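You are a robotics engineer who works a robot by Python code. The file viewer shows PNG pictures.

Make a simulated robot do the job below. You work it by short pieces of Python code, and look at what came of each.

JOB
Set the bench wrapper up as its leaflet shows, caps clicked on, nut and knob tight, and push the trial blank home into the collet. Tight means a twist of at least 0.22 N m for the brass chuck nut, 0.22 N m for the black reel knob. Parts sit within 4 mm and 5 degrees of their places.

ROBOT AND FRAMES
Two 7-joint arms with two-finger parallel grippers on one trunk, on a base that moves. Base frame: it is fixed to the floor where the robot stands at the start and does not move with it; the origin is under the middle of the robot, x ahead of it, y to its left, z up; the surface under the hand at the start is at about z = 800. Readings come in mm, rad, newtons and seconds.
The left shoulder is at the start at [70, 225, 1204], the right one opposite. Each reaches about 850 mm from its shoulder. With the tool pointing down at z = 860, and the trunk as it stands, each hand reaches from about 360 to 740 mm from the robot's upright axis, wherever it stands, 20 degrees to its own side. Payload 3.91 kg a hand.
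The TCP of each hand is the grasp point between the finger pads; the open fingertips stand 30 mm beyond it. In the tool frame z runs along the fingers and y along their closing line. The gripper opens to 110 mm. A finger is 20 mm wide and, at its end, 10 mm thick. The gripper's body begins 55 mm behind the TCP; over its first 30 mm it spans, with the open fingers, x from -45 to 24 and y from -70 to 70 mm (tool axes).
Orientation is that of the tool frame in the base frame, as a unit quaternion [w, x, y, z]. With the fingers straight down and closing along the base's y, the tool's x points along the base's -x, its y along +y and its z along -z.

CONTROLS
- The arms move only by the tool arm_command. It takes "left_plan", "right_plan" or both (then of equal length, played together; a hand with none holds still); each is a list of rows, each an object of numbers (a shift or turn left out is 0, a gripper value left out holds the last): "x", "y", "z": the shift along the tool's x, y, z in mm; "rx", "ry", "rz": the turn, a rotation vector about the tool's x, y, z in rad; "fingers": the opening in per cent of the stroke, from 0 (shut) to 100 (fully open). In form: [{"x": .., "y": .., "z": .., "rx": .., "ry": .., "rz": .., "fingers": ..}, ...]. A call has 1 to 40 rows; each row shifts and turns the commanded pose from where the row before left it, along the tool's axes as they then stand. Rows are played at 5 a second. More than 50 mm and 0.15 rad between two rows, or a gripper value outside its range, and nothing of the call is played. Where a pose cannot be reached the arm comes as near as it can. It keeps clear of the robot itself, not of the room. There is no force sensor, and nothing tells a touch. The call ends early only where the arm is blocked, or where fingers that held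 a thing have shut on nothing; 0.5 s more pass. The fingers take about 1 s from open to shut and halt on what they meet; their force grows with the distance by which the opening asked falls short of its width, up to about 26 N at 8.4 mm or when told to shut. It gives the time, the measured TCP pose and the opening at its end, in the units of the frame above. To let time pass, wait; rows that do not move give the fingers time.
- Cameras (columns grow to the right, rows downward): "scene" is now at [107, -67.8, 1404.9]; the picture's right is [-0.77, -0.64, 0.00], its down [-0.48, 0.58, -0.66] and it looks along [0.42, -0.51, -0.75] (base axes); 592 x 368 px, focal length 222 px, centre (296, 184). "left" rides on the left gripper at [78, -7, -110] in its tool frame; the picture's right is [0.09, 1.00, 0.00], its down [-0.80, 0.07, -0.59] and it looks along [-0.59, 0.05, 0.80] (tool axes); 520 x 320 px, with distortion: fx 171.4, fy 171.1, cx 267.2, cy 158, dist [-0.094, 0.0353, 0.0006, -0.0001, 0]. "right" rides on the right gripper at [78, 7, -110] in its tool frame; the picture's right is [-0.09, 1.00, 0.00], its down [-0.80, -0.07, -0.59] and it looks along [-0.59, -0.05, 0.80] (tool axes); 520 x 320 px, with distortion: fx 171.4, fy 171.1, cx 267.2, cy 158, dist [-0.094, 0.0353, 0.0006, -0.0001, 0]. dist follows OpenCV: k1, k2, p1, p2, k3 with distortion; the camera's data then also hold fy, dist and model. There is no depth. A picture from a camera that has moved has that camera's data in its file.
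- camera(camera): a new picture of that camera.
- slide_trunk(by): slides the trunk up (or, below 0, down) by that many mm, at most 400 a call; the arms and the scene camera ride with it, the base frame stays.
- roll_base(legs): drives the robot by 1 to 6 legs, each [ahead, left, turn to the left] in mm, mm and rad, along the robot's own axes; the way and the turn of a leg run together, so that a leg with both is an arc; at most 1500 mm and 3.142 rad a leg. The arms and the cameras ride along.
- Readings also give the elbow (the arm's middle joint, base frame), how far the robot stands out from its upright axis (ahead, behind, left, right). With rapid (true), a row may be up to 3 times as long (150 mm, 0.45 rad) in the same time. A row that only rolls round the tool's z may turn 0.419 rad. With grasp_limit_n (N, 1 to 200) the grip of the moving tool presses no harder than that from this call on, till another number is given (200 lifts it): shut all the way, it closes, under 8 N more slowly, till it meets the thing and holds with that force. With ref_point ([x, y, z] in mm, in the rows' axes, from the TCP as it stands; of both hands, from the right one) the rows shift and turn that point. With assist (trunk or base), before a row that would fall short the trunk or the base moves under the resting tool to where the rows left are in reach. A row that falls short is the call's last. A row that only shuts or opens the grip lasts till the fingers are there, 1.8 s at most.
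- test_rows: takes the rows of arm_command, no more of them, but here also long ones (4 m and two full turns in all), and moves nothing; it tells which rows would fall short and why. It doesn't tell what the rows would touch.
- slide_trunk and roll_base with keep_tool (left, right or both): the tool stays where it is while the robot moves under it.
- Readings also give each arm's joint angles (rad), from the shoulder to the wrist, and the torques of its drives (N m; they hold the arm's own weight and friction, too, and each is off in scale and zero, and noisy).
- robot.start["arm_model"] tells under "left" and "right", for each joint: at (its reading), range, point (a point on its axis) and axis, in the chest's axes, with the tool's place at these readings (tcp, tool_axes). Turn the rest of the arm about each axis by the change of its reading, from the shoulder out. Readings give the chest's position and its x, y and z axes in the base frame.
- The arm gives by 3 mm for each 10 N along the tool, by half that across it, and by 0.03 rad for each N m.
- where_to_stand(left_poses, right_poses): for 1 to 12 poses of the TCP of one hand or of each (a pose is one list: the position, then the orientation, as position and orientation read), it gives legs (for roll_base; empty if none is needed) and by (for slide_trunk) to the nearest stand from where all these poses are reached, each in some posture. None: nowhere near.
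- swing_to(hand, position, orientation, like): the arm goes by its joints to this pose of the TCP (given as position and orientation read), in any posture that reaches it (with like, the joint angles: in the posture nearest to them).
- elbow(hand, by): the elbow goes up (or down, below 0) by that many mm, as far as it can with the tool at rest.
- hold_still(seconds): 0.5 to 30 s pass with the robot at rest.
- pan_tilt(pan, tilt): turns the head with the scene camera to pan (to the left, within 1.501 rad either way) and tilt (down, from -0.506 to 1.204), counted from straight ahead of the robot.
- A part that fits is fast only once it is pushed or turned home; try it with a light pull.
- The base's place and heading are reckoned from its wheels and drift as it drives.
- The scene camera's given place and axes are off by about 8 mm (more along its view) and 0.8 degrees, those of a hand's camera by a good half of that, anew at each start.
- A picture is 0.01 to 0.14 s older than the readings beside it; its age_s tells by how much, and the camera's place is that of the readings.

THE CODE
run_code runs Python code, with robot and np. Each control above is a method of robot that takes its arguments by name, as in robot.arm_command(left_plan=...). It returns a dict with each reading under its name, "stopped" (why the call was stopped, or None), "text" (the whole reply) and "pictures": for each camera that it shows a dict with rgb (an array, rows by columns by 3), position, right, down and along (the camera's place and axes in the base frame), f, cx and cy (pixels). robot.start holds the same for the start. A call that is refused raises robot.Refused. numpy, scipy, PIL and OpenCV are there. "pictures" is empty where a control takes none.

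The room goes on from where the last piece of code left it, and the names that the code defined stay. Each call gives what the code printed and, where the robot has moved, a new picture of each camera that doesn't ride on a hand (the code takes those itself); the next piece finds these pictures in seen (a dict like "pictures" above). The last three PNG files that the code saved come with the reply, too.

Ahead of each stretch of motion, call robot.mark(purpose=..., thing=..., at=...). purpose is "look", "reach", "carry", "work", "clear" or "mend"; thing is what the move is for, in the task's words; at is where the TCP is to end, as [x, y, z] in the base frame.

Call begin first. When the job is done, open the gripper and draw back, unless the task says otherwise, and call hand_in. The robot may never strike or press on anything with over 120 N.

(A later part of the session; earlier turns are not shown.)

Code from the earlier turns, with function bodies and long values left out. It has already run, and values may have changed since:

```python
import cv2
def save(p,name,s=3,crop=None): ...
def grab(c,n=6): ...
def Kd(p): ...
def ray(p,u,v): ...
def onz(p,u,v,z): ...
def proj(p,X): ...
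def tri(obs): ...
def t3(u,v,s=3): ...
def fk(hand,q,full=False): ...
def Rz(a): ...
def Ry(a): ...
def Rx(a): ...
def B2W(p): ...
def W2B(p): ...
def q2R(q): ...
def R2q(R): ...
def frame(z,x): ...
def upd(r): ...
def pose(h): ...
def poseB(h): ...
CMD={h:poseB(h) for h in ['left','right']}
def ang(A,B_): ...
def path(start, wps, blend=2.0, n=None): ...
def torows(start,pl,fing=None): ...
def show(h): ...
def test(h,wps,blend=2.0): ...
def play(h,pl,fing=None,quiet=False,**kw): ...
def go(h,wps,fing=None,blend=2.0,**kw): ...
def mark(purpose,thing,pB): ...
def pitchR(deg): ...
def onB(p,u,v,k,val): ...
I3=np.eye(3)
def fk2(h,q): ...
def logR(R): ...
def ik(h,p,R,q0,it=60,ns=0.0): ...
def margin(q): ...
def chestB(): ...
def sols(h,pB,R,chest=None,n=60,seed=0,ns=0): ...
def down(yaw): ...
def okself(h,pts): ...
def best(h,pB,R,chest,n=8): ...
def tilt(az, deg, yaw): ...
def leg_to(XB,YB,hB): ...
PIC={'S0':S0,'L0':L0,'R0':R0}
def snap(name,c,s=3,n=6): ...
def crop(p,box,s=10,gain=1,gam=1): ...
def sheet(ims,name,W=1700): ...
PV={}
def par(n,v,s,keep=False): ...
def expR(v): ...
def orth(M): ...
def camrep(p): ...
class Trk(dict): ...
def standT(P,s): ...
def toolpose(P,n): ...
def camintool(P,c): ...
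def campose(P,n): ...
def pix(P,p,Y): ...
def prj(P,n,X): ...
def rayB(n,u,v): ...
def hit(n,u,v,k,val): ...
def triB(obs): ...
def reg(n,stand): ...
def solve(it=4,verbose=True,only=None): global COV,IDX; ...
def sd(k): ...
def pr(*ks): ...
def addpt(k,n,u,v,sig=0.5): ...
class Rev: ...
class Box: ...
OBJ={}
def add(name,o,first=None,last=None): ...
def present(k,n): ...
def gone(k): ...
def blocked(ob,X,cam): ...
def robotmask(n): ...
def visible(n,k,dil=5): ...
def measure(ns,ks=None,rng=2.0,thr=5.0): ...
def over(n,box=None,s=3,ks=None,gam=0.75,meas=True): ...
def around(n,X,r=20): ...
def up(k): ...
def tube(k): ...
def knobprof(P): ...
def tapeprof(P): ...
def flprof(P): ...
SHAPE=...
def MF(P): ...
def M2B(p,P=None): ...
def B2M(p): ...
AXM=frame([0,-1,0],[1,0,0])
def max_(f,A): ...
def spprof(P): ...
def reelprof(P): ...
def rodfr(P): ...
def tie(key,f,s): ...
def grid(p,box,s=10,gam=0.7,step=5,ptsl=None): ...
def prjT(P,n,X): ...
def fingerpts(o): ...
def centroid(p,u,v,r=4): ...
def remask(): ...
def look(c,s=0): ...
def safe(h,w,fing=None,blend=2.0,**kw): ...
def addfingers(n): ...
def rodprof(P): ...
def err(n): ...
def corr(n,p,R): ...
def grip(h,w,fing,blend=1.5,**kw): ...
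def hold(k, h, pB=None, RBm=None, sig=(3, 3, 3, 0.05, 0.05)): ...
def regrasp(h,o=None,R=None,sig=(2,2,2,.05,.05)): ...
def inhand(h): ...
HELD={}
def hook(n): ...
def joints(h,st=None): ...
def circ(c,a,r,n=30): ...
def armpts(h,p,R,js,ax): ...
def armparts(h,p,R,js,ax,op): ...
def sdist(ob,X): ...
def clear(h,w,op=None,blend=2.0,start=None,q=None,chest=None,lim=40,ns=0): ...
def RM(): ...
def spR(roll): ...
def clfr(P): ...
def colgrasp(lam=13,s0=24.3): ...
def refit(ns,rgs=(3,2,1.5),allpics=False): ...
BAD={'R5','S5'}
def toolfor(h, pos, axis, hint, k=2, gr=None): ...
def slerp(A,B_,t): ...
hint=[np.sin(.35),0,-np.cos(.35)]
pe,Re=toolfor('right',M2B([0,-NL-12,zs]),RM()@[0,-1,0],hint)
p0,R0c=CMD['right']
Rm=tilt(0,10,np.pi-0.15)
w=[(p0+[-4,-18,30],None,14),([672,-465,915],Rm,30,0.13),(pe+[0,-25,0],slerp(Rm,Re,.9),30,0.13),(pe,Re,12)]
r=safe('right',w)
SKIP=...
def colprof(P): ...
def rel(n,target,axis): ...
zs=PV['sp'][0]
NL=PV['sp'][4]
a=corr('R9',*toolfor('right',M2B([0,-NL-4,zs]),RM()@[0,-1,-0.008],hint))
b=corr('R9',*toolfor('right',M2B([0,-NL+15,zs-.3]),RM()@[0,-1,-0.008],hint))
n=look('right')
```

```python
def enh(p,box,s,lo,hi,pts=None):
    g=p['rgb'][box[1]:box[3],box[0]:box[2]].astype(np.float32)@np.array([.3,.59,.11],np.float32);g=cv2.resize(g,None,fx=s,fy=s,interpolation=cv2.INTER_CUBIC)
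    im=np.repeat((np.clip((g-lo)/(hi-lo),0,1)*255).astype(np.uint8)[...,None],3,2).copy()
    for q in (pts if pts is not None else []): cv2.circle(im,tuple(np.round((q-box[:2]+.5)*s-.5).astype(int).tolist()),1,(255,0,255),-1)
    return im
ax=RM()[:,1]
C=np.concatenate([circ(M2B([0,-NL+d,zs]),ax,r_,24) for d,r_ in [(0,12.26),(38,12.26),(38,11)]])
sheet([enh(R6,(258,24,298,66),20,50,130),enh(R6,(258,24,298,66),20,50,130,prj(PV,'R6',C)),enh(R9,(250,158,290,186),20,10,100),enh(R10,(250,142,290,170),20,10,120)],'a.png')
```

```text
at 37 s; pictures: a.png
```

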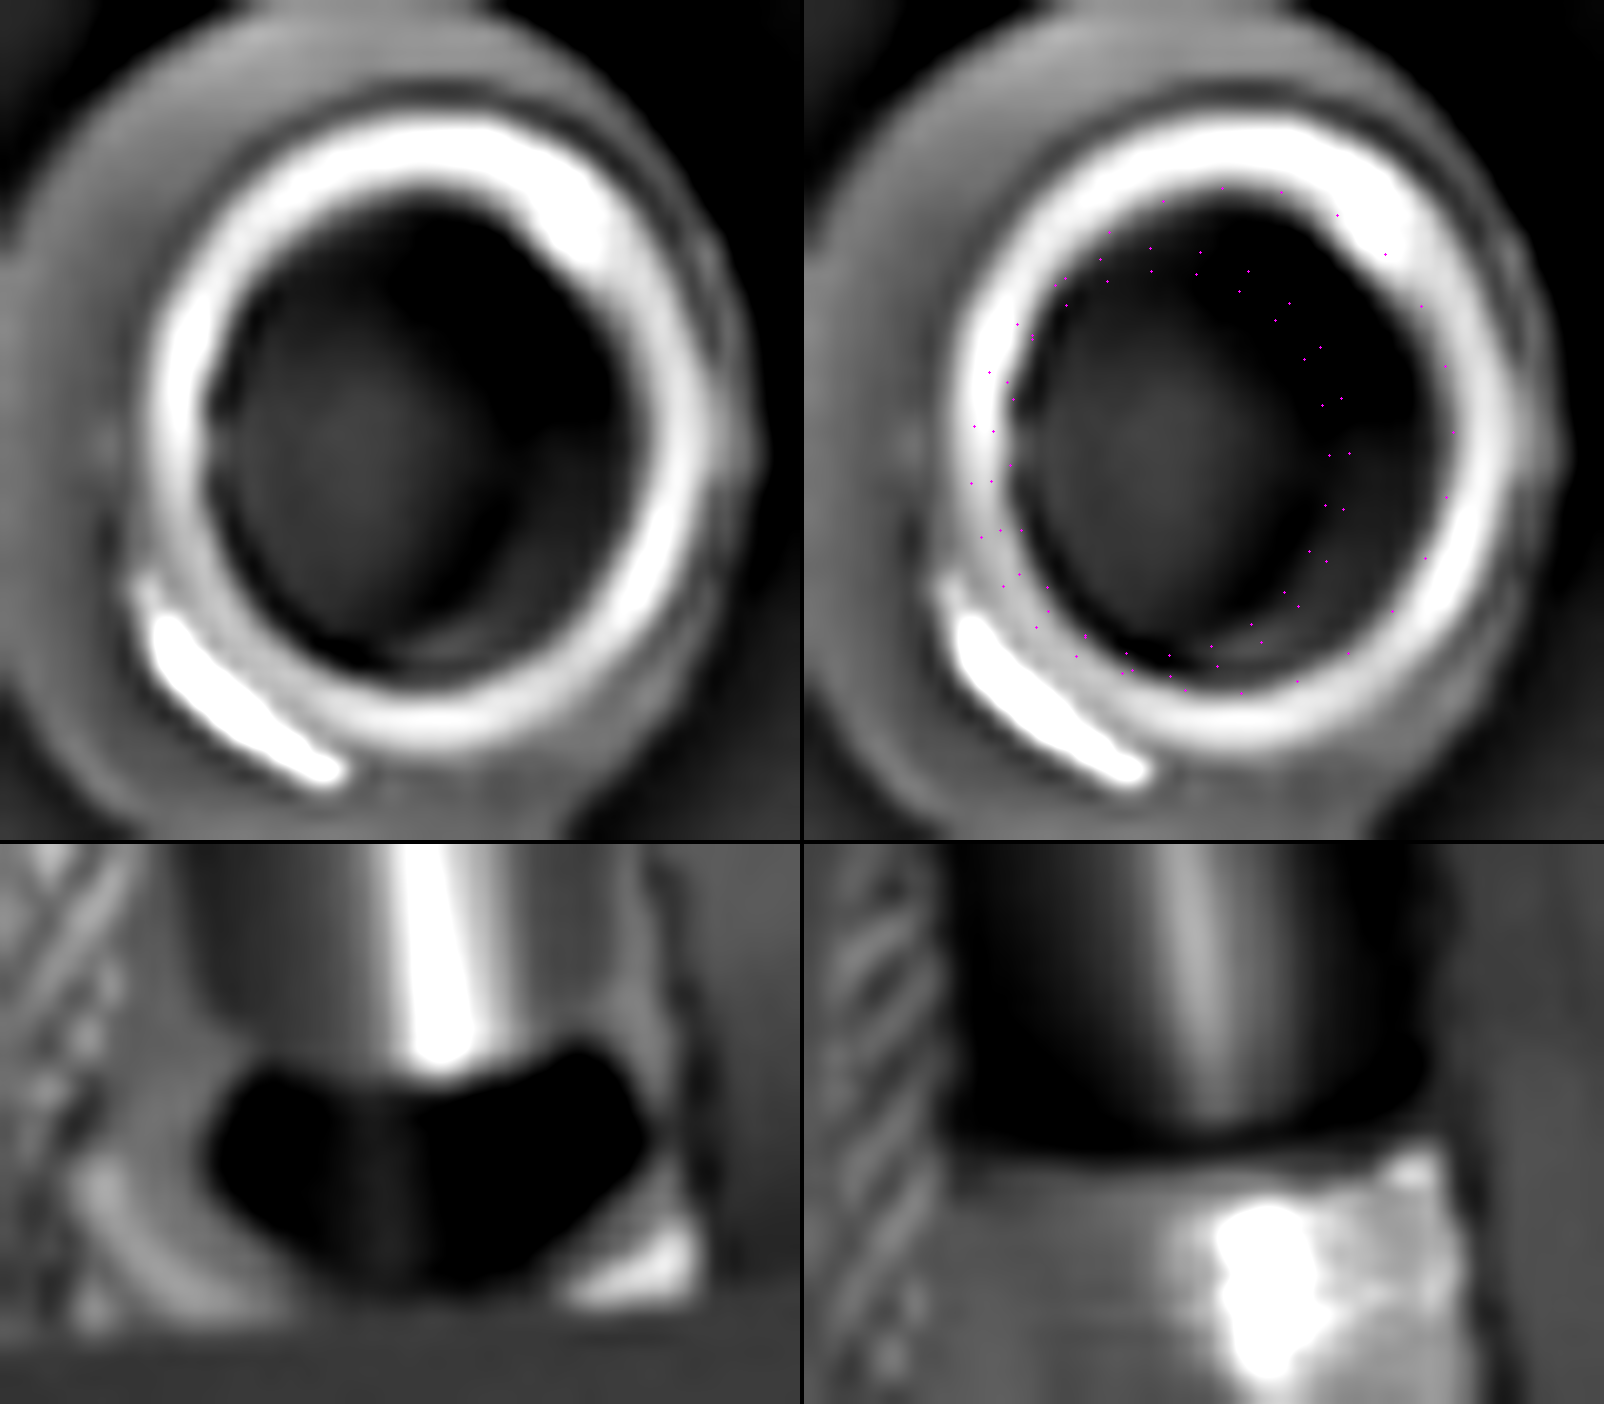

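```python
mark('reach','collet',CMD['right'][0]+[0,-23,-3])
def fingers(h,o,**kw): return play(h,[CMD[h]],{0:o},**kw)
o_,R_=OBJ['h_R10'].fr(PV)
fingers('right',40);HELD.pop('right')
def free(name,k,o,R,sig=(2,2,2,.15,.15)):
    par('q_'+name,np.r_[o,0,0],sig);R=R.copy();SHAPE[name]=SHAPE[k]
    add(name,Rev(lambda P:(P['q_'+name][:3],R@expR([P['q_'+name][3],P['q_'+name][4],0])),*SHAPE[k]),len(PIC))
free('collet3','collet',o_,R_)
n=look('right')
sheet([over(n,(200,70,330,190),7),crop(PIC[n],(200,70,330,190),7,1,.5)],'b.png',1900)
```

```text
right t 37.5 B [ 680.3 -378.3  933.8] err [-0.5  1.6  0.4] rot err [-0.003 -0.004  0.004] open 40.2 
  q [1.623, 0.192, -1.724, 1.127, -1.304, -0.222, 0.948] tau [19.99, -0.21, 6.92, -0.81, 0.23, -0.27, -0.12] chest [-52.8, -321.6, 1203.3]
at 38 s; pictures: scene, b.png
```

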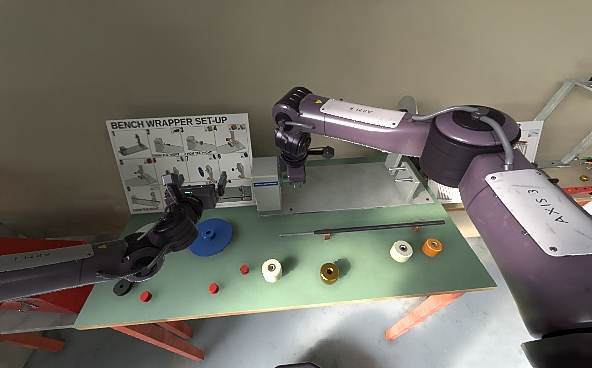

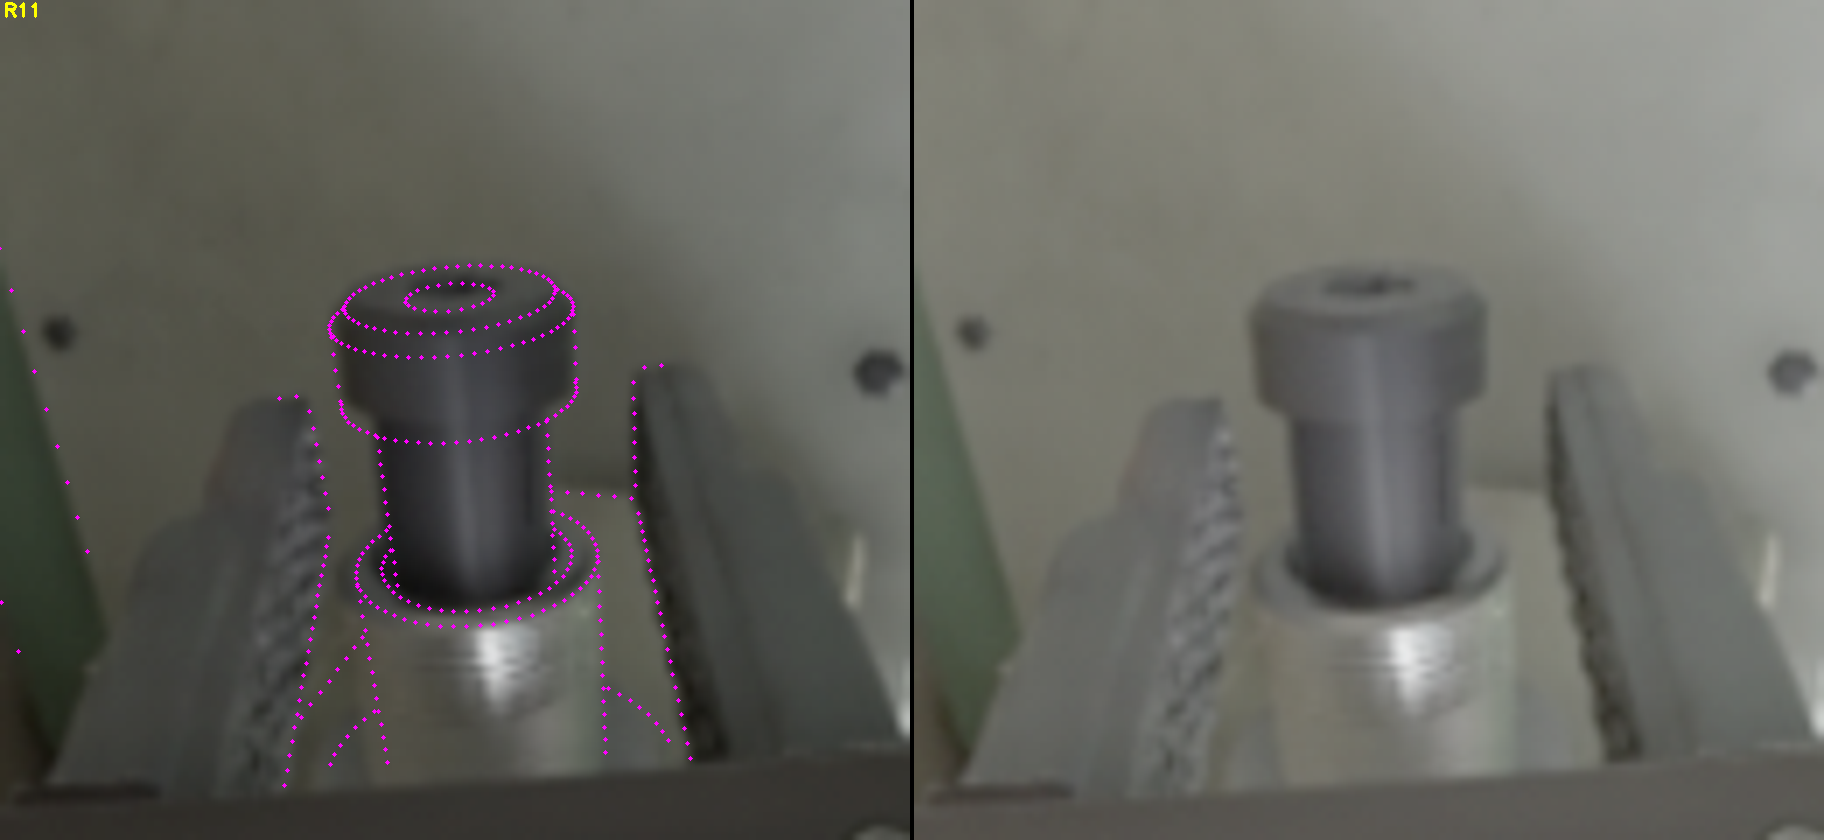

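```python
# dark screw heads on the plate as extra fixed points
def blob(n,X,r=3.5):
    p=PIC[n];u=prj(PV,n,X)[0];H,W=p['rgb'].shape[:2]
    if not(8<u[0]<W-8 and 8<u[1]<H-8): return None
    if 'mask' not in p: p['mask']=robotmask(n)
    cam=campose(PV,n)[0]
    if p['mask'][int(u[1])-5:int(u[1])+6,int(u[0])-5:int(u[0])+6].any() or any(present(k,n) and k not in('plate','table') and blocked(o,(X+[0,0,2])[None],cam)[0] for k,o in OBJ.items()): return None
    g=p['f32'].mean(2);r=max(3.,8*p['f']/np.linalg.norm(X-cam))
    for _ in range(4):
        yy,xx=np.mgrid[0:H,0:W];d=np.hypot(xx-u[0],yy-u[1]);bg=np.median(g[(d>r)&(d<r+1.5)]);mn=g[d<r].min();w=np.clip(bg-g-.25*(bg-mn),0,.4*(bg-mn))*(d<r)
        if w.sum()<=0 or bg-mn<15: return None
        u=np.array([(w*xx).sum(),(w*yy).sum()])/w.sum()
    return u
par('p_hole3',hit('R11',200+58/7-.5,70+333/7-.5,2,812),20)
def screws(n):
    for k in ['hole1','hole2','hole3']:
        cam,Rc=campose(PV,n);Y=(PV['p_'+k]-cam)@Rc
        if Y[2]<50 or np.hypot(*Y[:2])>1.8*Y[2]: continue
        u=blob(n,PV['p_'+k])
        if u is not None and np.linalg.norm(u-prj(PV,n,PV['p_'+k])[0])<3.5: addpt(k,n,*u,0.2*max(1,300/Y[2]))
for k in PIC:
    if k not in BAD: screws(k)
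o_,R_=OBJ['collet3'].fr(PV);PV['q_collet3'][3:]=(R_.T@RM()@[0.13,0,0])[:2];PV['q_collet3'][:3]+=[0,-1.3,1]
solve(2,False);refit([n],(3,3,2,1.5),True)
o_,R_=OBJ['collet3'].fr(PV);print(B2M(o_)-[0,-NL,PV['sp'][0]],R_[:,2]@RM());pr('q_collet3','sp','ma','p_hole1','p_hole2','p_hole3')
sheet([over(n,(200,70,330,190),7)],'b.png',1900)
```

```text
R11 noise [-0.5 -0.3  0.1] [ 0.001  0.001 -0.   ] err [-0.8  1.   0.2] [-0.002 -0.002  0.003]
[ 1.464 13.25   0.304] [-0.023 -0.997 -0.079]
q_collet3 [ 689.88 -356.31  915.78   -0.04   -0.06] +- [0.45 0.39 0.8  0.   0.01]
sp [915.48  25.78  10.17  15.72  46.37  12.32] +- [0.41 0.09 0.29 0.06 0.18 0.08]
ma [ 688.7206 -323.169    -0.0092] +- [0.2946 0.3426 0.0011]
p_hole1 [ 645.07 -356.29  811.23] +- [0.3  0.33 0.5 ]
p_hole2 [ 639.9  -826.5   810.48] +- [0.58 0.53 0.69]
p_hole3 [ 839.07 -358.42  811.76] +- [1.16 0.53 1.25]
at 38 s; pictures: b.png
```

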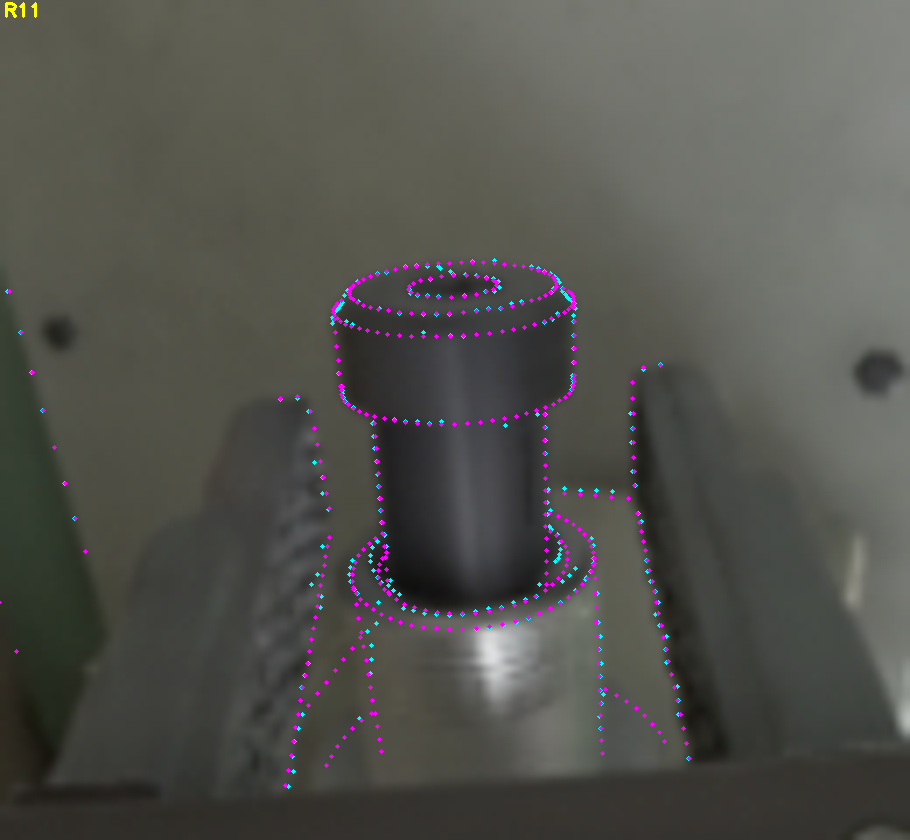

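```python
zs=PV['sp'][0];NL=PV['sp'][4]
gr=(np.array([-48.5,0,17.]),frame([1,0,0],[0,0,-1]))
g=corr(n,*toolfor('right',o_,R_[:,2],hint,gr=gr))
grip('right',[(*g,10)],0,blend=1,grasp_limit_n=15)
hold('collet3','right')
a=corr(n,*toolfor('right',M2B([0.6,-NL+17,zs]),RM()@[0,-1,0],hint,gr=gr));b=corr(n,*toolfor('right',M2B([0.6,-NL+38.5,zs]),RM()@[0,-1,0],hint,gr=gr))
mark('work','collet',b[0])
go('right',[(*a,3),(*b,6)],blend=1)
n=look('right');screws(n);refit([n],(3,3,2,1.5));rel(n,M2B([0,-NL,zs]),None);print(inhand('right')[0])
sheet([over(n,(200,70,330,190),7),crop(PIC[n],(200,70,330,190),7,1,.5)],'b.png',1900)
```

```text
right t 40.8 B [ 682.8 -406.7  928.1] err [-0.4  0.   0.5] rot err [ 0.001 -0.003  0.002] open 28.3 
  q [1.581, 0.367, -1.674, 1.237, -1.197, -0.188, 0.901] tau [20.49, 0.39, 8.12, -0.64, 0.75, -0.36, -0.06] chest [-53.0, -321.9, 1203.3]
right t 42.6 B [ 683.6 -382.6  931.5] err [-0.1 -2.1  0.3] rot err [-0.003  0.003 -0.   ] open 28.2 
  q [1.602, 0.236, -1.695, 1.136, -1.264, -0.199, 0.902] tau [22.39, -1.12, 8.97, 0.2, 1.63, -0.32, -0.03] chest [-53.9, -323.3, 1204.2]
R12 noise [ 0.3 -0.4 -0.1] [-0.     0.001  0.   ] err [ 0.4 -1.9  0.7] [-0.003  0.005 -0.   ]
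part origin - target (M axes) [ 0.29 33.93  3.18] axis [ 0.009 -1.    -0.007]
[-46.881   0.578  13.861]
at 43 s; pictures: scene, b.png
```

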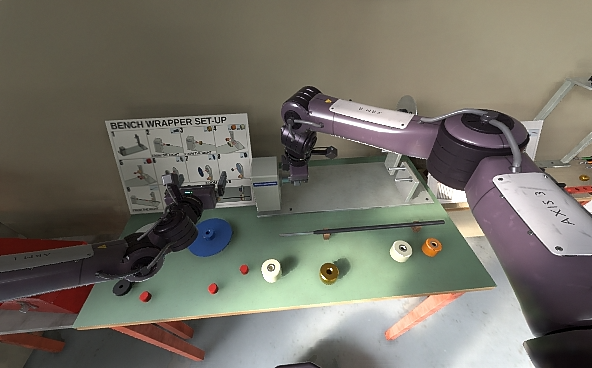

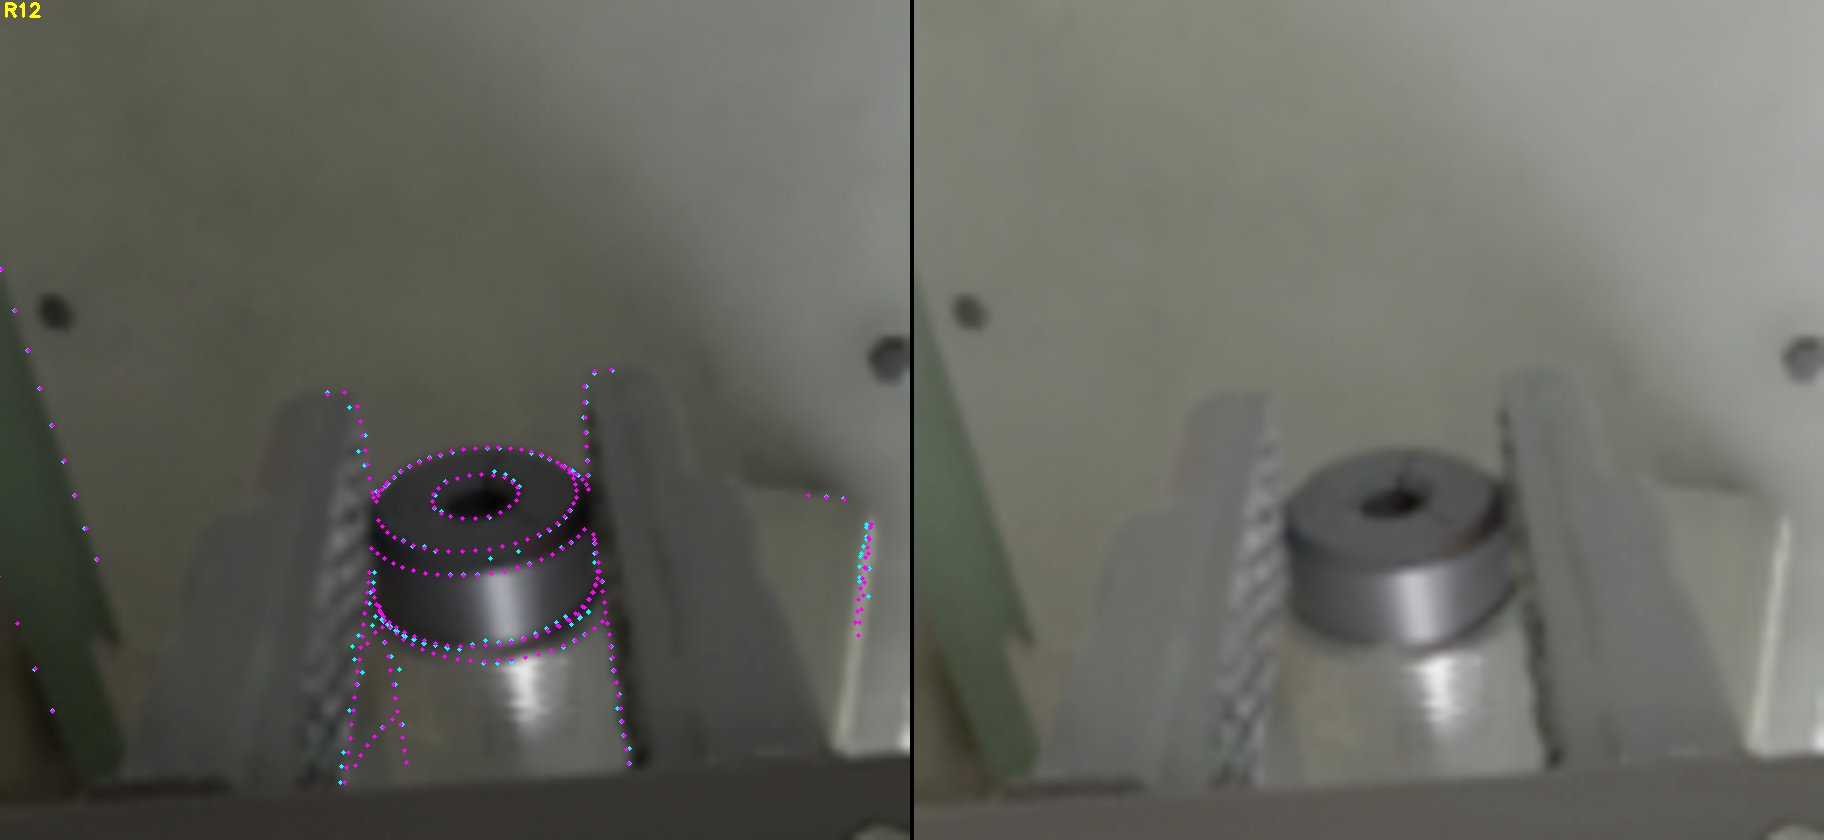

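```python
HELD.pop('right');free('collet4','collet',M2B([0,-NL+36.5,zs]),RM()@AXM,(.7,1,.7,.02,.02))
p0,R0c=CMD['right'];nx,ny=PV['nut_xy']
mark('clear','collet',p0+[-12,-25,30])
fingers('right',38,quiet=True,grasp_limit_n=200)
w=[(p0+[-12,-28,25],None,22),([560,-450,950],tilt(0,12,np.pi)),([nx,ny,885],down(-np.pi/2+0.25))]
clear('right',w,ns=0.3,op=50)
mark('reach','brass chuck nut',[nx,ny,834])
r=safe('right',w,fing={2:66})
if r:
    n=look('right');m=look('scene');SKIP|={(m,x) for x in['spindle','pin1','pin2','pin3']};screws(n);screws(m);refit([n,m],allpics=True);pr('nut','nut_xy','zt','he_right','q_collet4');print(B2M(PV['q_collet4'][:3]))
    sheet([over(n,None,3)],'a.png');sheet([over(n,(200,60,330,170),7),crop(PIC[n],(200,60,330,170),7),over(m,(265,155,315,195),14)],'b.png',1900)
```

```text
30 rows; end q [ 1.8   0.6  -2.02  2.1  -1.2   0.   -1.93] least margin (np.float64(0.24), 0, 5) 
   {'fing-spindle': (12.2, 0), 'fing-collet4': (12.2, 1), 'body-hs': (19.1, 0), 'fing-nut': (27.3, 29)}
right t 50.6 B [ 419.1 -439.6  885.6] err [-0.4 -1.3  0.6] rot err [-0.003 -0.001 -0.002] open 65.9 
  q [1.871, 0.557, -2.1, 2.105, -1.131, 0.035, -1.901] tau [13.59, -0.84, 6.45, -0.42, 0.01, -0.03, -0.02] chest [-55.4, -322.6, 1204.2]
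R13 noise [-0.2  0.4 -0.1] [0.    0.001 0.   ] err [-0.4 -0.1  0.6] [-0.002 -0.001 -0.002]
nut [26.98 23.74  6.5 ] +- [0.14 0.06 0.09]
nut_xy [ 419.5  -438.33] +- [0.27 0.26]
zt [800.88] +- [0.41]
he_right [-1.9646 -0.4199  0.2956 -0.0027 -0.0025  0.0044] +- [0.2243 0.1039 0.3966 0.001  0.0007 0.0006]
q_collet4 [ 688.62 -333.11  915.54   -0.     -0.  ] +- [0.65 0.5  0.65 0.02 0.02]
[  0.044  -9.979 915.536]
at 51 s; pictures: scene, a.png, b.png
```

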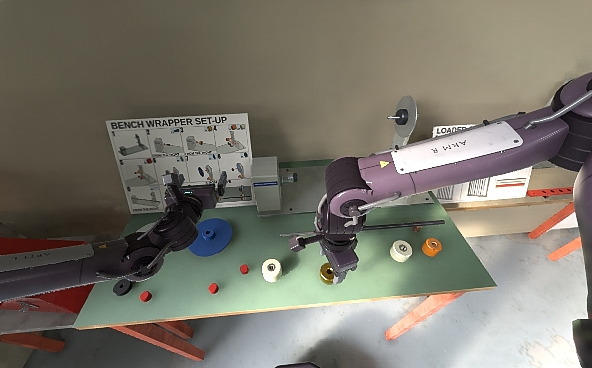

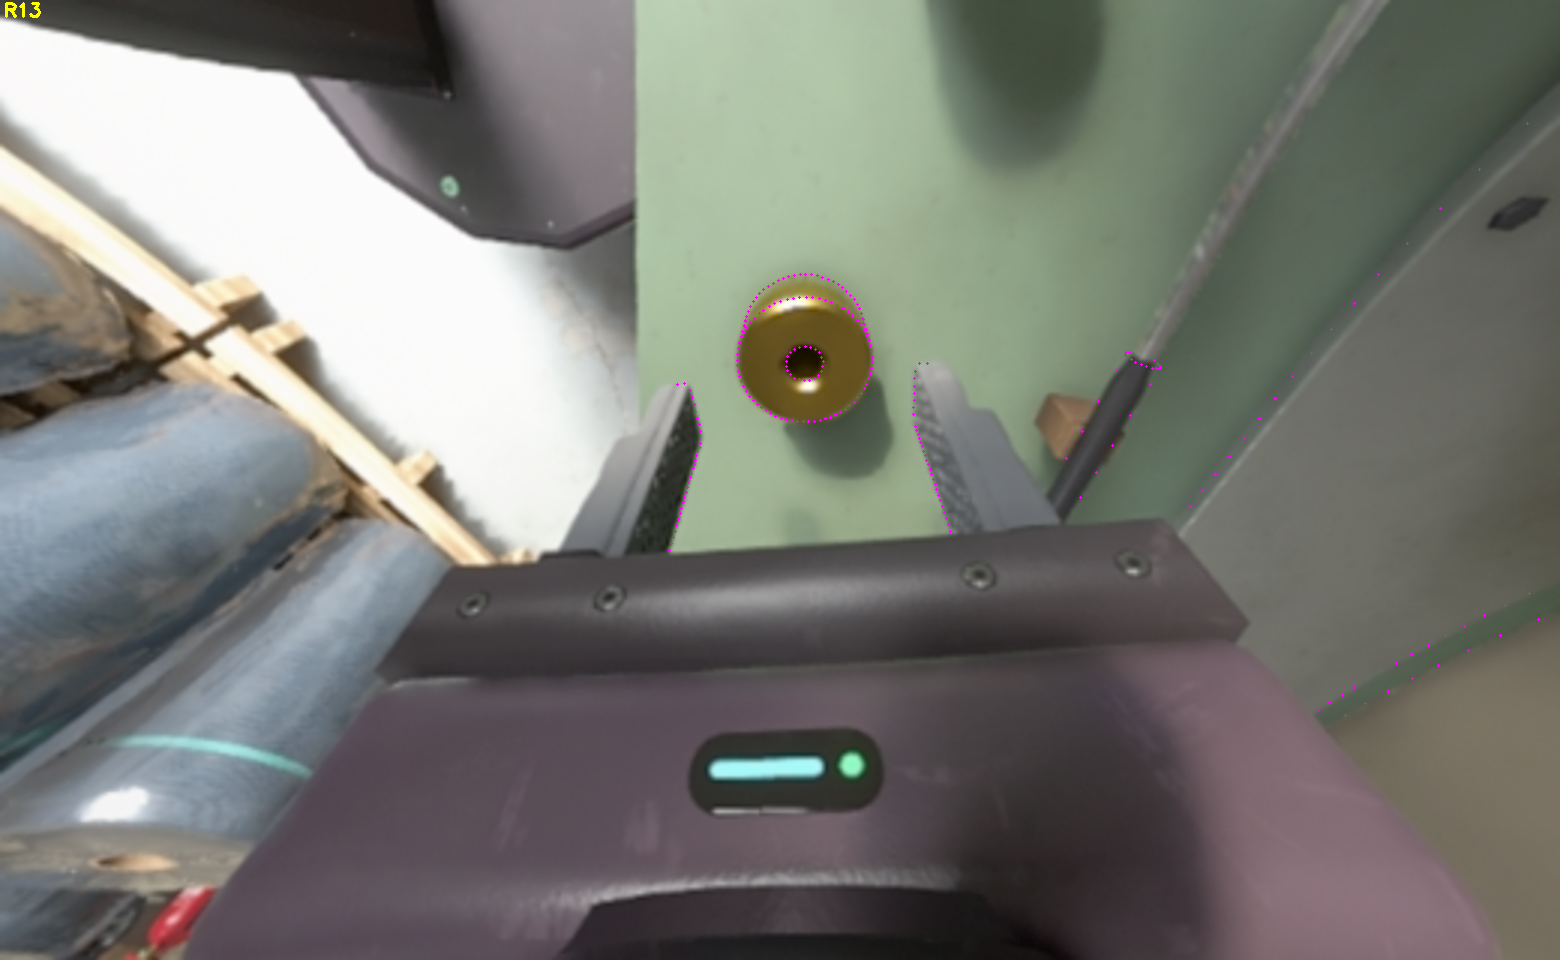

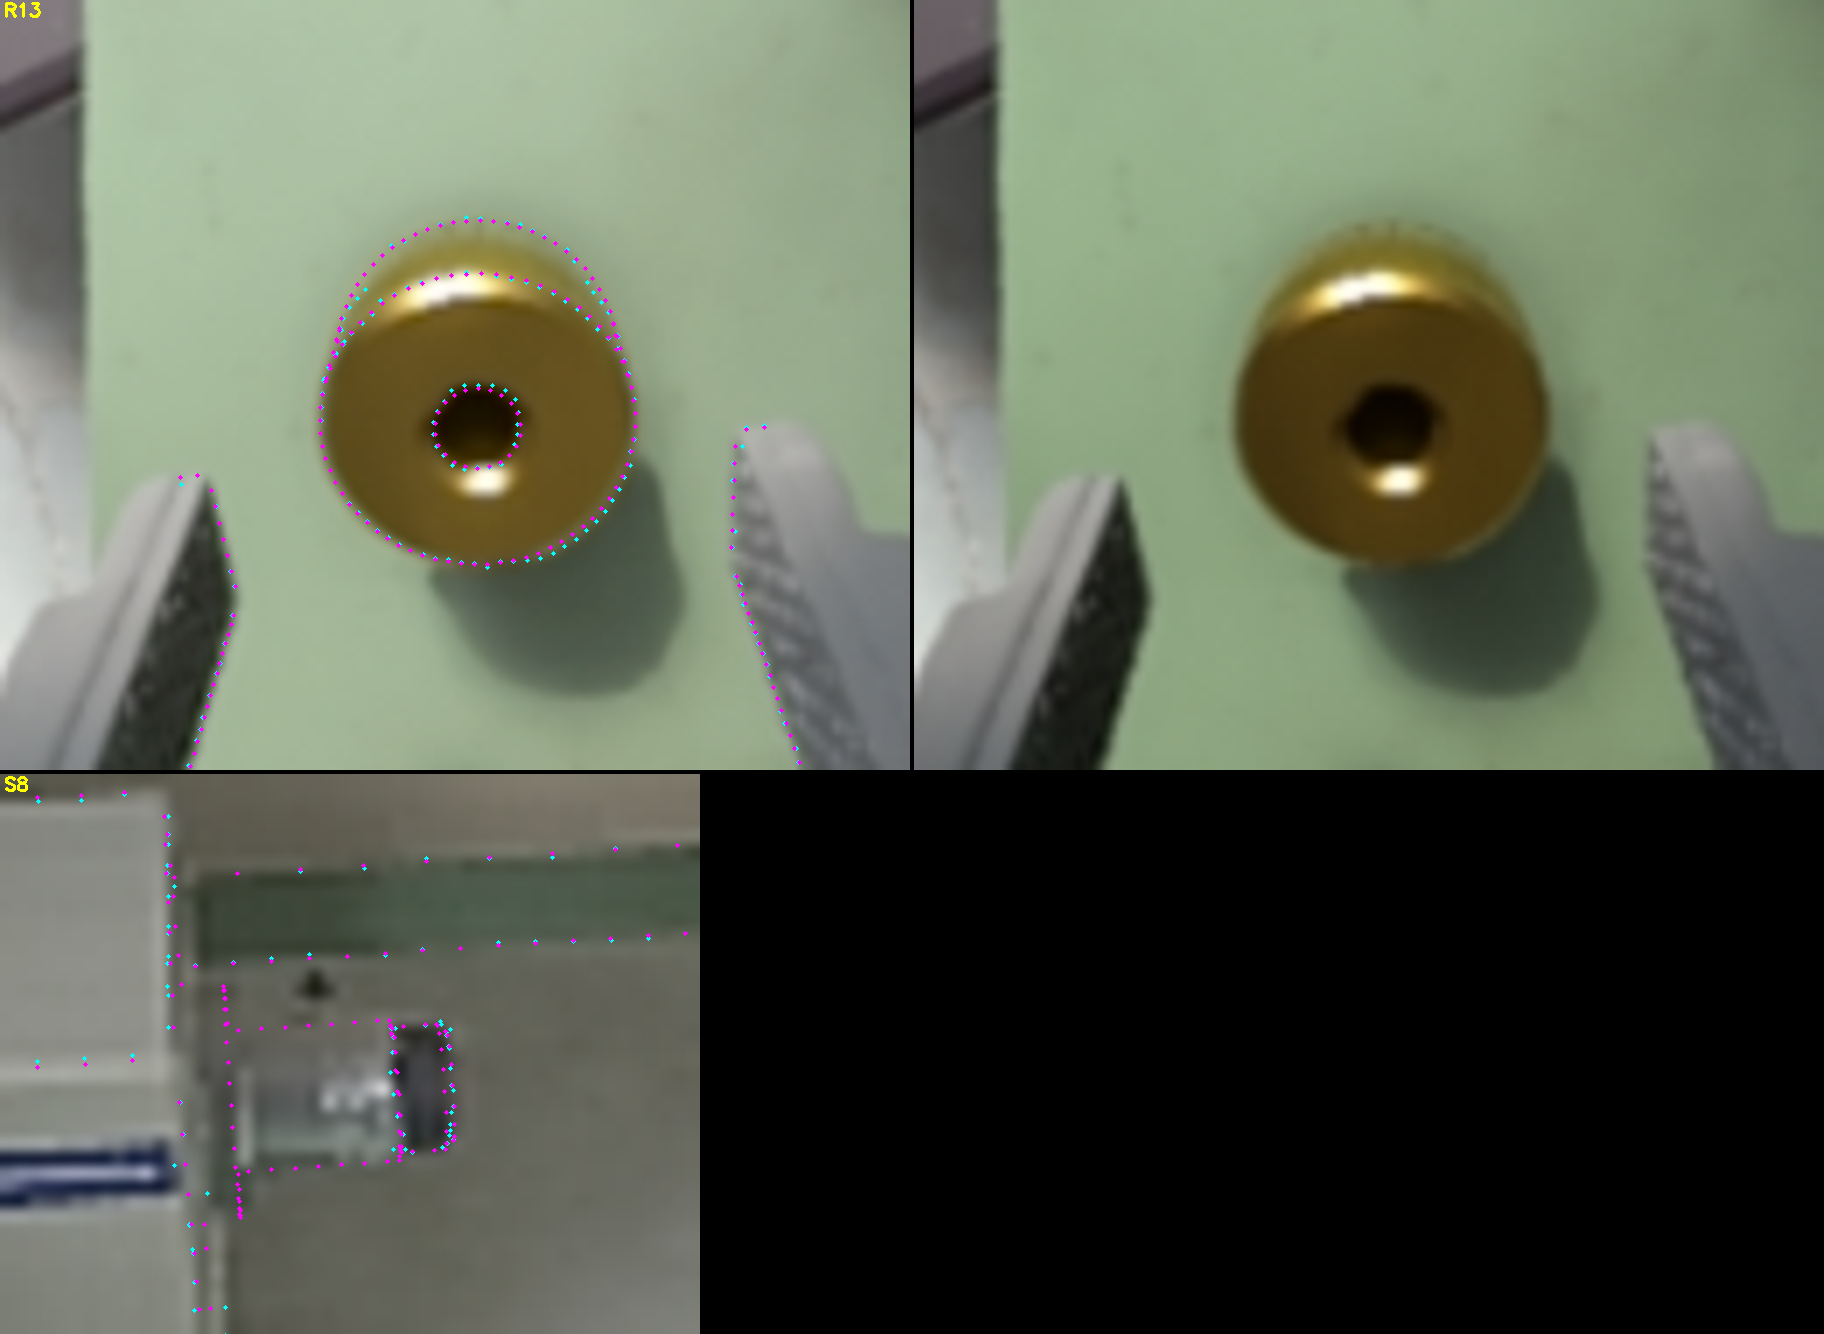

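```python
def cham(k): return lambda P:[(0,P[k][2]),(0,P[k][1]),(P[k][0]-P[k][3],P[k][1]),(P[k][0],P[k][1]-P[k][3]),(P[k][0],P[k][2])]
par('nut',[29,23.7,7,2],[2,1,1,.7]);SHAPE['nut']=(cham('nut'),[1,2,3],[1]);OBJ['nut'].prof,OBJ['nut'].rims,OBJ['nut'].sils=SHAPE['nut']
par('rodsh',[3,96,6.2,499,6.2,6],[1,4,1,4,1,3])
def rodprof(P): a,l,b,L,b2,c=P['rodsh'];return [(0,0),(0,a),(l,a),(l+c,b),(L,b2),(L,0)]
OBJ['rod'].prof=rodprof;OBJ['rod'].rims=[2,4]
refit([n],(2,),True);refit([n],(1.5,),True);pr('nut','nut_xy','zt','he_right')
Rg=down(-np.pi/2+0.25);g=corr(n,np.r_[PV['nut_xy'],PV['zt'][0]+33],Rg)
grip('right',[(*g,18)],0)
def grabbed(k,h):
    o0=OBJ[k].fr;hold(k,h);n=look(h);screws(n)
    # still on its support: same height, same place across the closing line, upright
    xa=toolpose(PV,n)[1][:,1];xa=np.cross(xa,[0,0,1])
    tie('rest'+n,lambda P:np.r_[(OBJ['h_'+n].fr(P)[0]-o0(P)[0])@np.array([xa,[0,0,1.]]).T,OBJ['h_'+n].fr(P)[1][:2,2]*60],0.3)
    refit([n],(2,1.5));g,G=inhand(h);print('in hand',g.round(2),G[:,2].round(3));return n
n=grabbed('nut','right')
sheet([over(n,(200,70,330,190),7),crop(PIC[n],(200,70,330,190),7,1,.7)],'b.png',1900)
```

```text
R13 noise [ 0.   0.3 -0.4] [ 0.     0.001 -0.   ] err [-0.2 -0.1  0.3] [-0.003 -0.001 -0.002]
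R13 noise [ 0.1  0.3 -0.4] [ 0.     0.001 -0.   ] err [-0.2 -0.1  0.2] [-0.003 -0.001 -0.002]
nut [28.97 23.78  7.    1.98] +- [0.13 0.05 1.   0.06]
nut_xy [ 419.85 -438.51] +- [0.27 0.25]
zt [800.91] +- [0.41]
he_right [-1.9063 -0.4451  0.3603 -0.0032 -0.0028  0.0044] +- [0.2239 0.1039 0.3997 0.001  0.0007 0.0006]
right t 53.0 B [ 421.3 -437.3  834.3] err [1.3 1.1 0.6] rot err [-0.001  0.002  0.005] open 47.1 
  q [1.763, 0.511, -2.175, 2.016, -1.037, -0.059, -1.96] tau [13.99, -0.68, 5.63, 0.46, -0.17, 0.24, -0.07] chest [-53.1, -322.1, 1204.6]
R14 noise [ 0.1 -0.5  0.1] [ 0. -0. -0.] err [1.6 0.9 0.7] [0.    0.    0.004]
in hand [-0.51 -0.47 33.46] [ 0.002  0.004 -1.   ]
at 53 s; pictures: scene, b.png
```

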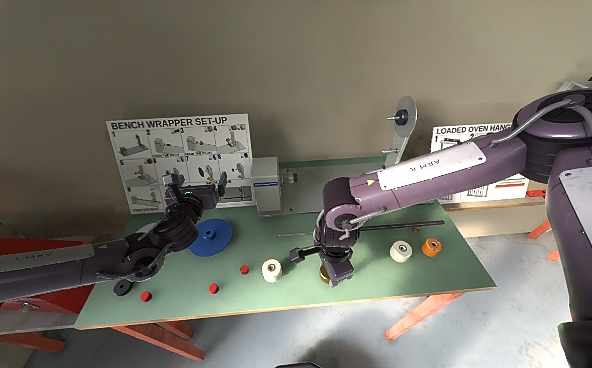

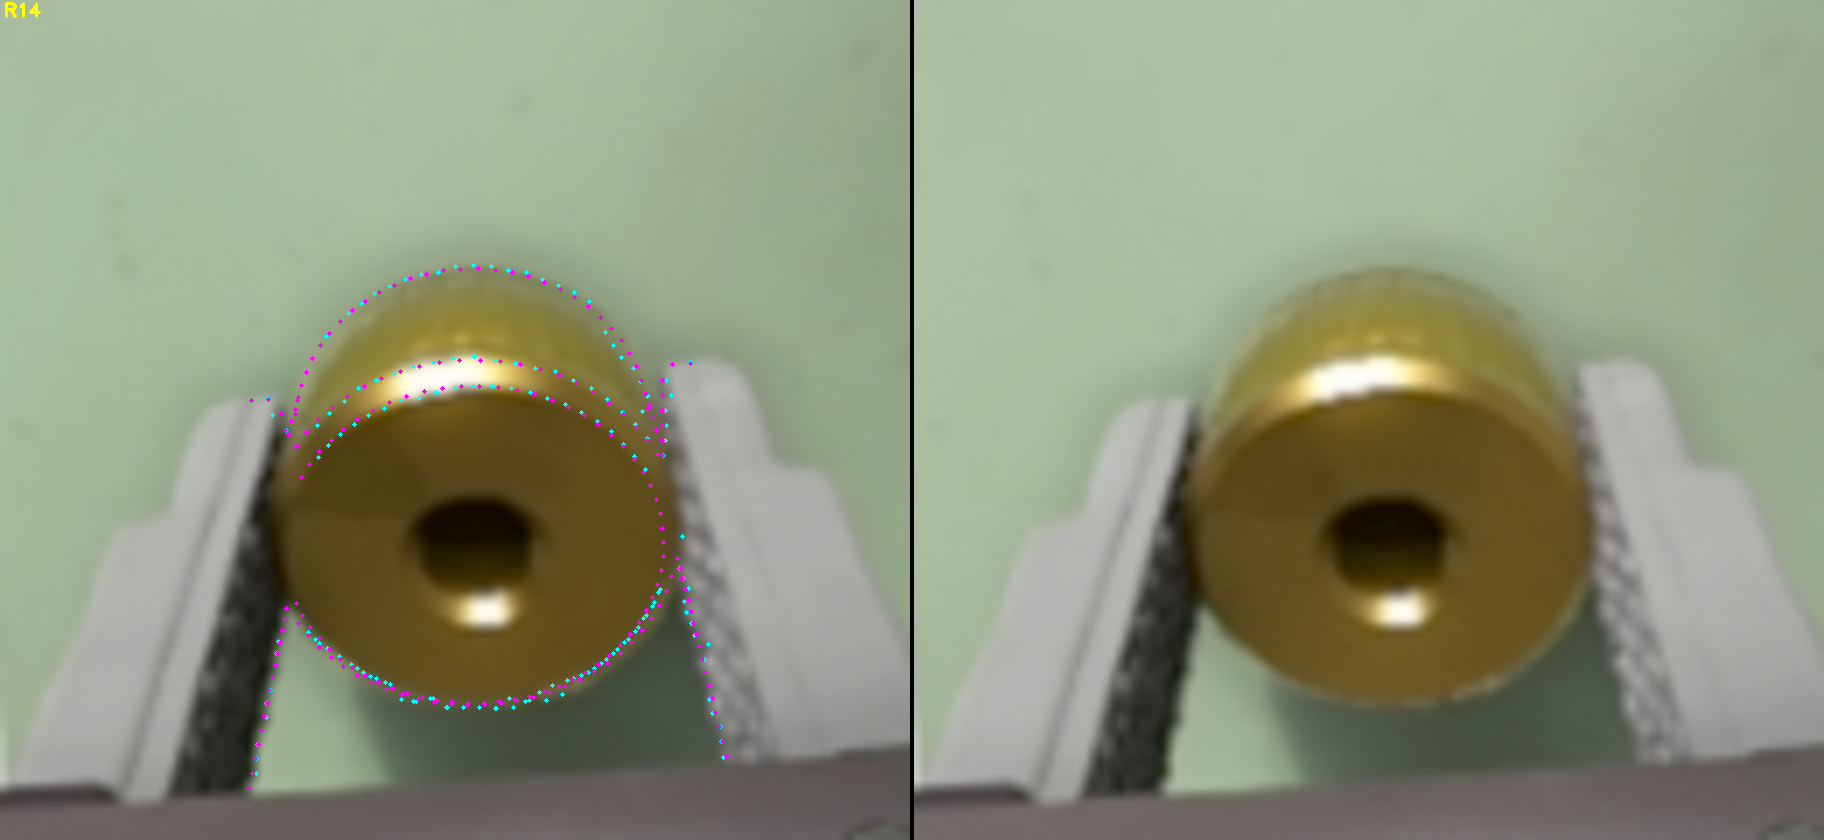

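```python
zs=PV['sp'][0];p0,R0c=CMD['right']
def nutpose(y,roll,gr=None,dx=0.3): # nut's open face at machine y
    g=(gr if gr is not None else inhand('right')[0]);R=spR(np.radians(roll));return M2B([dx,y,PV['sp'][0]])-R@g,R
for r0 in (-60,-80,-100):
    pe,Re=nutpose(-80,r0)
    w=[(p0+[0,0,35],None,20),([545,-460,925],slerp(R0c,Re,.55),35),(pe+[-20,-8,5],slerp(R0c,Re,.95),35),(pe,Re,15)]
    test('right',w+[(*nutpose(-40,r0),20)])
    print([(q.round(2).tolist(),pts[4].round().tolist()) for q,pts in sols('right',pe,Re,n=14)])
q=clear('right',[(*nutpose(-36,r_),20) for r_ in range(-60,141,40)],start=nutpose(-40,-60),q=[1.1,.45,-1.6,.76,.3,1.26,-2.8],op=60,ns=.1)
```

```text
20 every row is in reach
[([1.02, 0.21, -1.53, 0.16, 0.71, 1.62, -2.45], [612.0, -622.0, 903.0]), ([1.1, 0.43, -1.58, 0.57, 0.1, 1.43, -3.0], [617.0, -636.0, 944.0]), ([1.16, 0.01, 1.41, 0.2, 0.71, -1.83, -0.58], [653.0, -607.0, 981.0]), ([1.18, 0.22, -1.59, 0.18, -0.71, 1.61, 2.56], [652.0, -623.0, 983.0])]
21 every row is in reach
[([1.02, 0.21, -1.53, 0.16, 0.72, 1.62, -2.79], [612.0, -622.0, 903.0]), ([1.06, 0.37, -1.61, 0.45, 0.5, 1.47, -3.0], [611.0, -633.0, 919.0]), ([1.17, 0.05, 1.43, 0.13, 0.72, -1.79, -0.94], [654.0, -610.0, 982.0]), ([1.18, 0.22, -1.59, 0.18, -0.72, 1.61, 2.2], [652.0, -623.0, 983.0])]
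22 right hand would fall short: row 11, 12, 13, 14, 15, 16, 17, 18, 19 (row 11: joint 3, 7 at its end (1 is at the shoulder); short by 10.0 mm and 0.087 rad; another posture of the arm reaches the last pose; with assist the robot looks for a place from which the rows are in reach)
[([1.18, 0.14, -1.65, 0.03, -0.7, 1.7, 1.87], [652.0, -617.0, 982.0]), ([1.18, 0.23, -1.59, 0.2, -0.71, 1.6, 1.86], [652.0, -624.0, 983.0]), ([1.17, 0.07, 1.44, 0.09, 0.72, -1.77, -1.29], [653.0, -611.0, 982.0])]
29 rows; end q [ 1.13  0.33 -1.47  0.5  -0.48  1.37 -0.01] least margin (np.float64(0.36), 0, 7) 
   {'part-spindle': (-9.0, 28), 'part-collet4': (-3.8, 0), 'cam-plate': (10.7, 28), 'fing-spindle': (14.5, 4), 'fing-collet4': (17.1, 0), 'cam-table': (20.0, 28), 'body-plate': (22.0, 16), 'body-table': (31.3, 16), 'part-hs': (35.9, 28), 'fing-hs': (39.5, 28)}
at 53 s; pictures: scene
```

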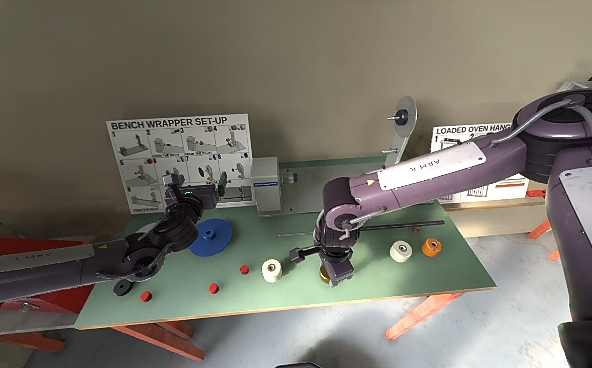

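```python
pe,Re=nutpose(-72,-50)
w=[(p0+[0,0,35],None,20),([545,-460,925],slerp(R0c,Re,.55),35),(pe+[-20,-10,5],slerp(R0c,Re,.95),35),(pe,Re,12)]
clear('right',w,ns=.3)
mark('carry','brass chuck nut',nutpose(-42,-50)[0])
r=safe('right',w)
def looks():
    m=look('scene');SKIP.update({(m,x) for x in['spindle','pin1','pin2','pin3']});screws(m);return m
if r and not r['stopped']:
    n=look('right');screws(n);m=looks();refit([n,m]);rel(n,M2B([0,-NL,PV['sp'][0]]),None)
    sheet([over(n,None,3)],'a.png');sheet([over(n,(200,60,330,185),7),over(m,(265,140,385,215),8)],'b.png',1900)
```

```text
18 rows; end q [ 1.05  0.32 -1.61  0.38  0.61  1.49 -2.37] least margin (np.float64(0.15), 9, 7) 
   {'part-table': (4.1, 0), 'fing-table': (7.6, 0), 'part-collet4': (13.1, 17), 'fing-collet4': (19.2, 17), 'body-plate': (23.5, 17), 'part-spindle': (25.6, 17), 'wrist-pin1': (26.7, 15), 'fing-spindle': (30.2, 17), 'body-table': (32.8, 17), 'part-rod': (35.7, 6), 'wrist-pin2': (37.5, 15), 'fing-rod': (39.2, 5)}
right t 57.8 B [ 688.9 -428.6  917.1] err [ 0.9 -0.1  0.9] rot err [-0.003  0.002  0.003] open 47.1 
  q [1.091, 0.419, -1.616, 0.567, 0.272, 1.408, -2.676] tau [21.76, 0.75, 5.73, 0.82, 1.28, 0.44, -0.05] chest [-54.6, -322.8, 1205.0]
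R15 noise [-0.9 -0.2 -0.1] [ 0.001 -0.002 -0.001] err [-0.1  0.2  0.5] [-0.     0.     0.003]
part origin - target (M axes) [ -0.01 -25.98   0.92] axis [ 0.005 -1.     0.001]
at 58 s; pictures: scene, a.png, b.png
```

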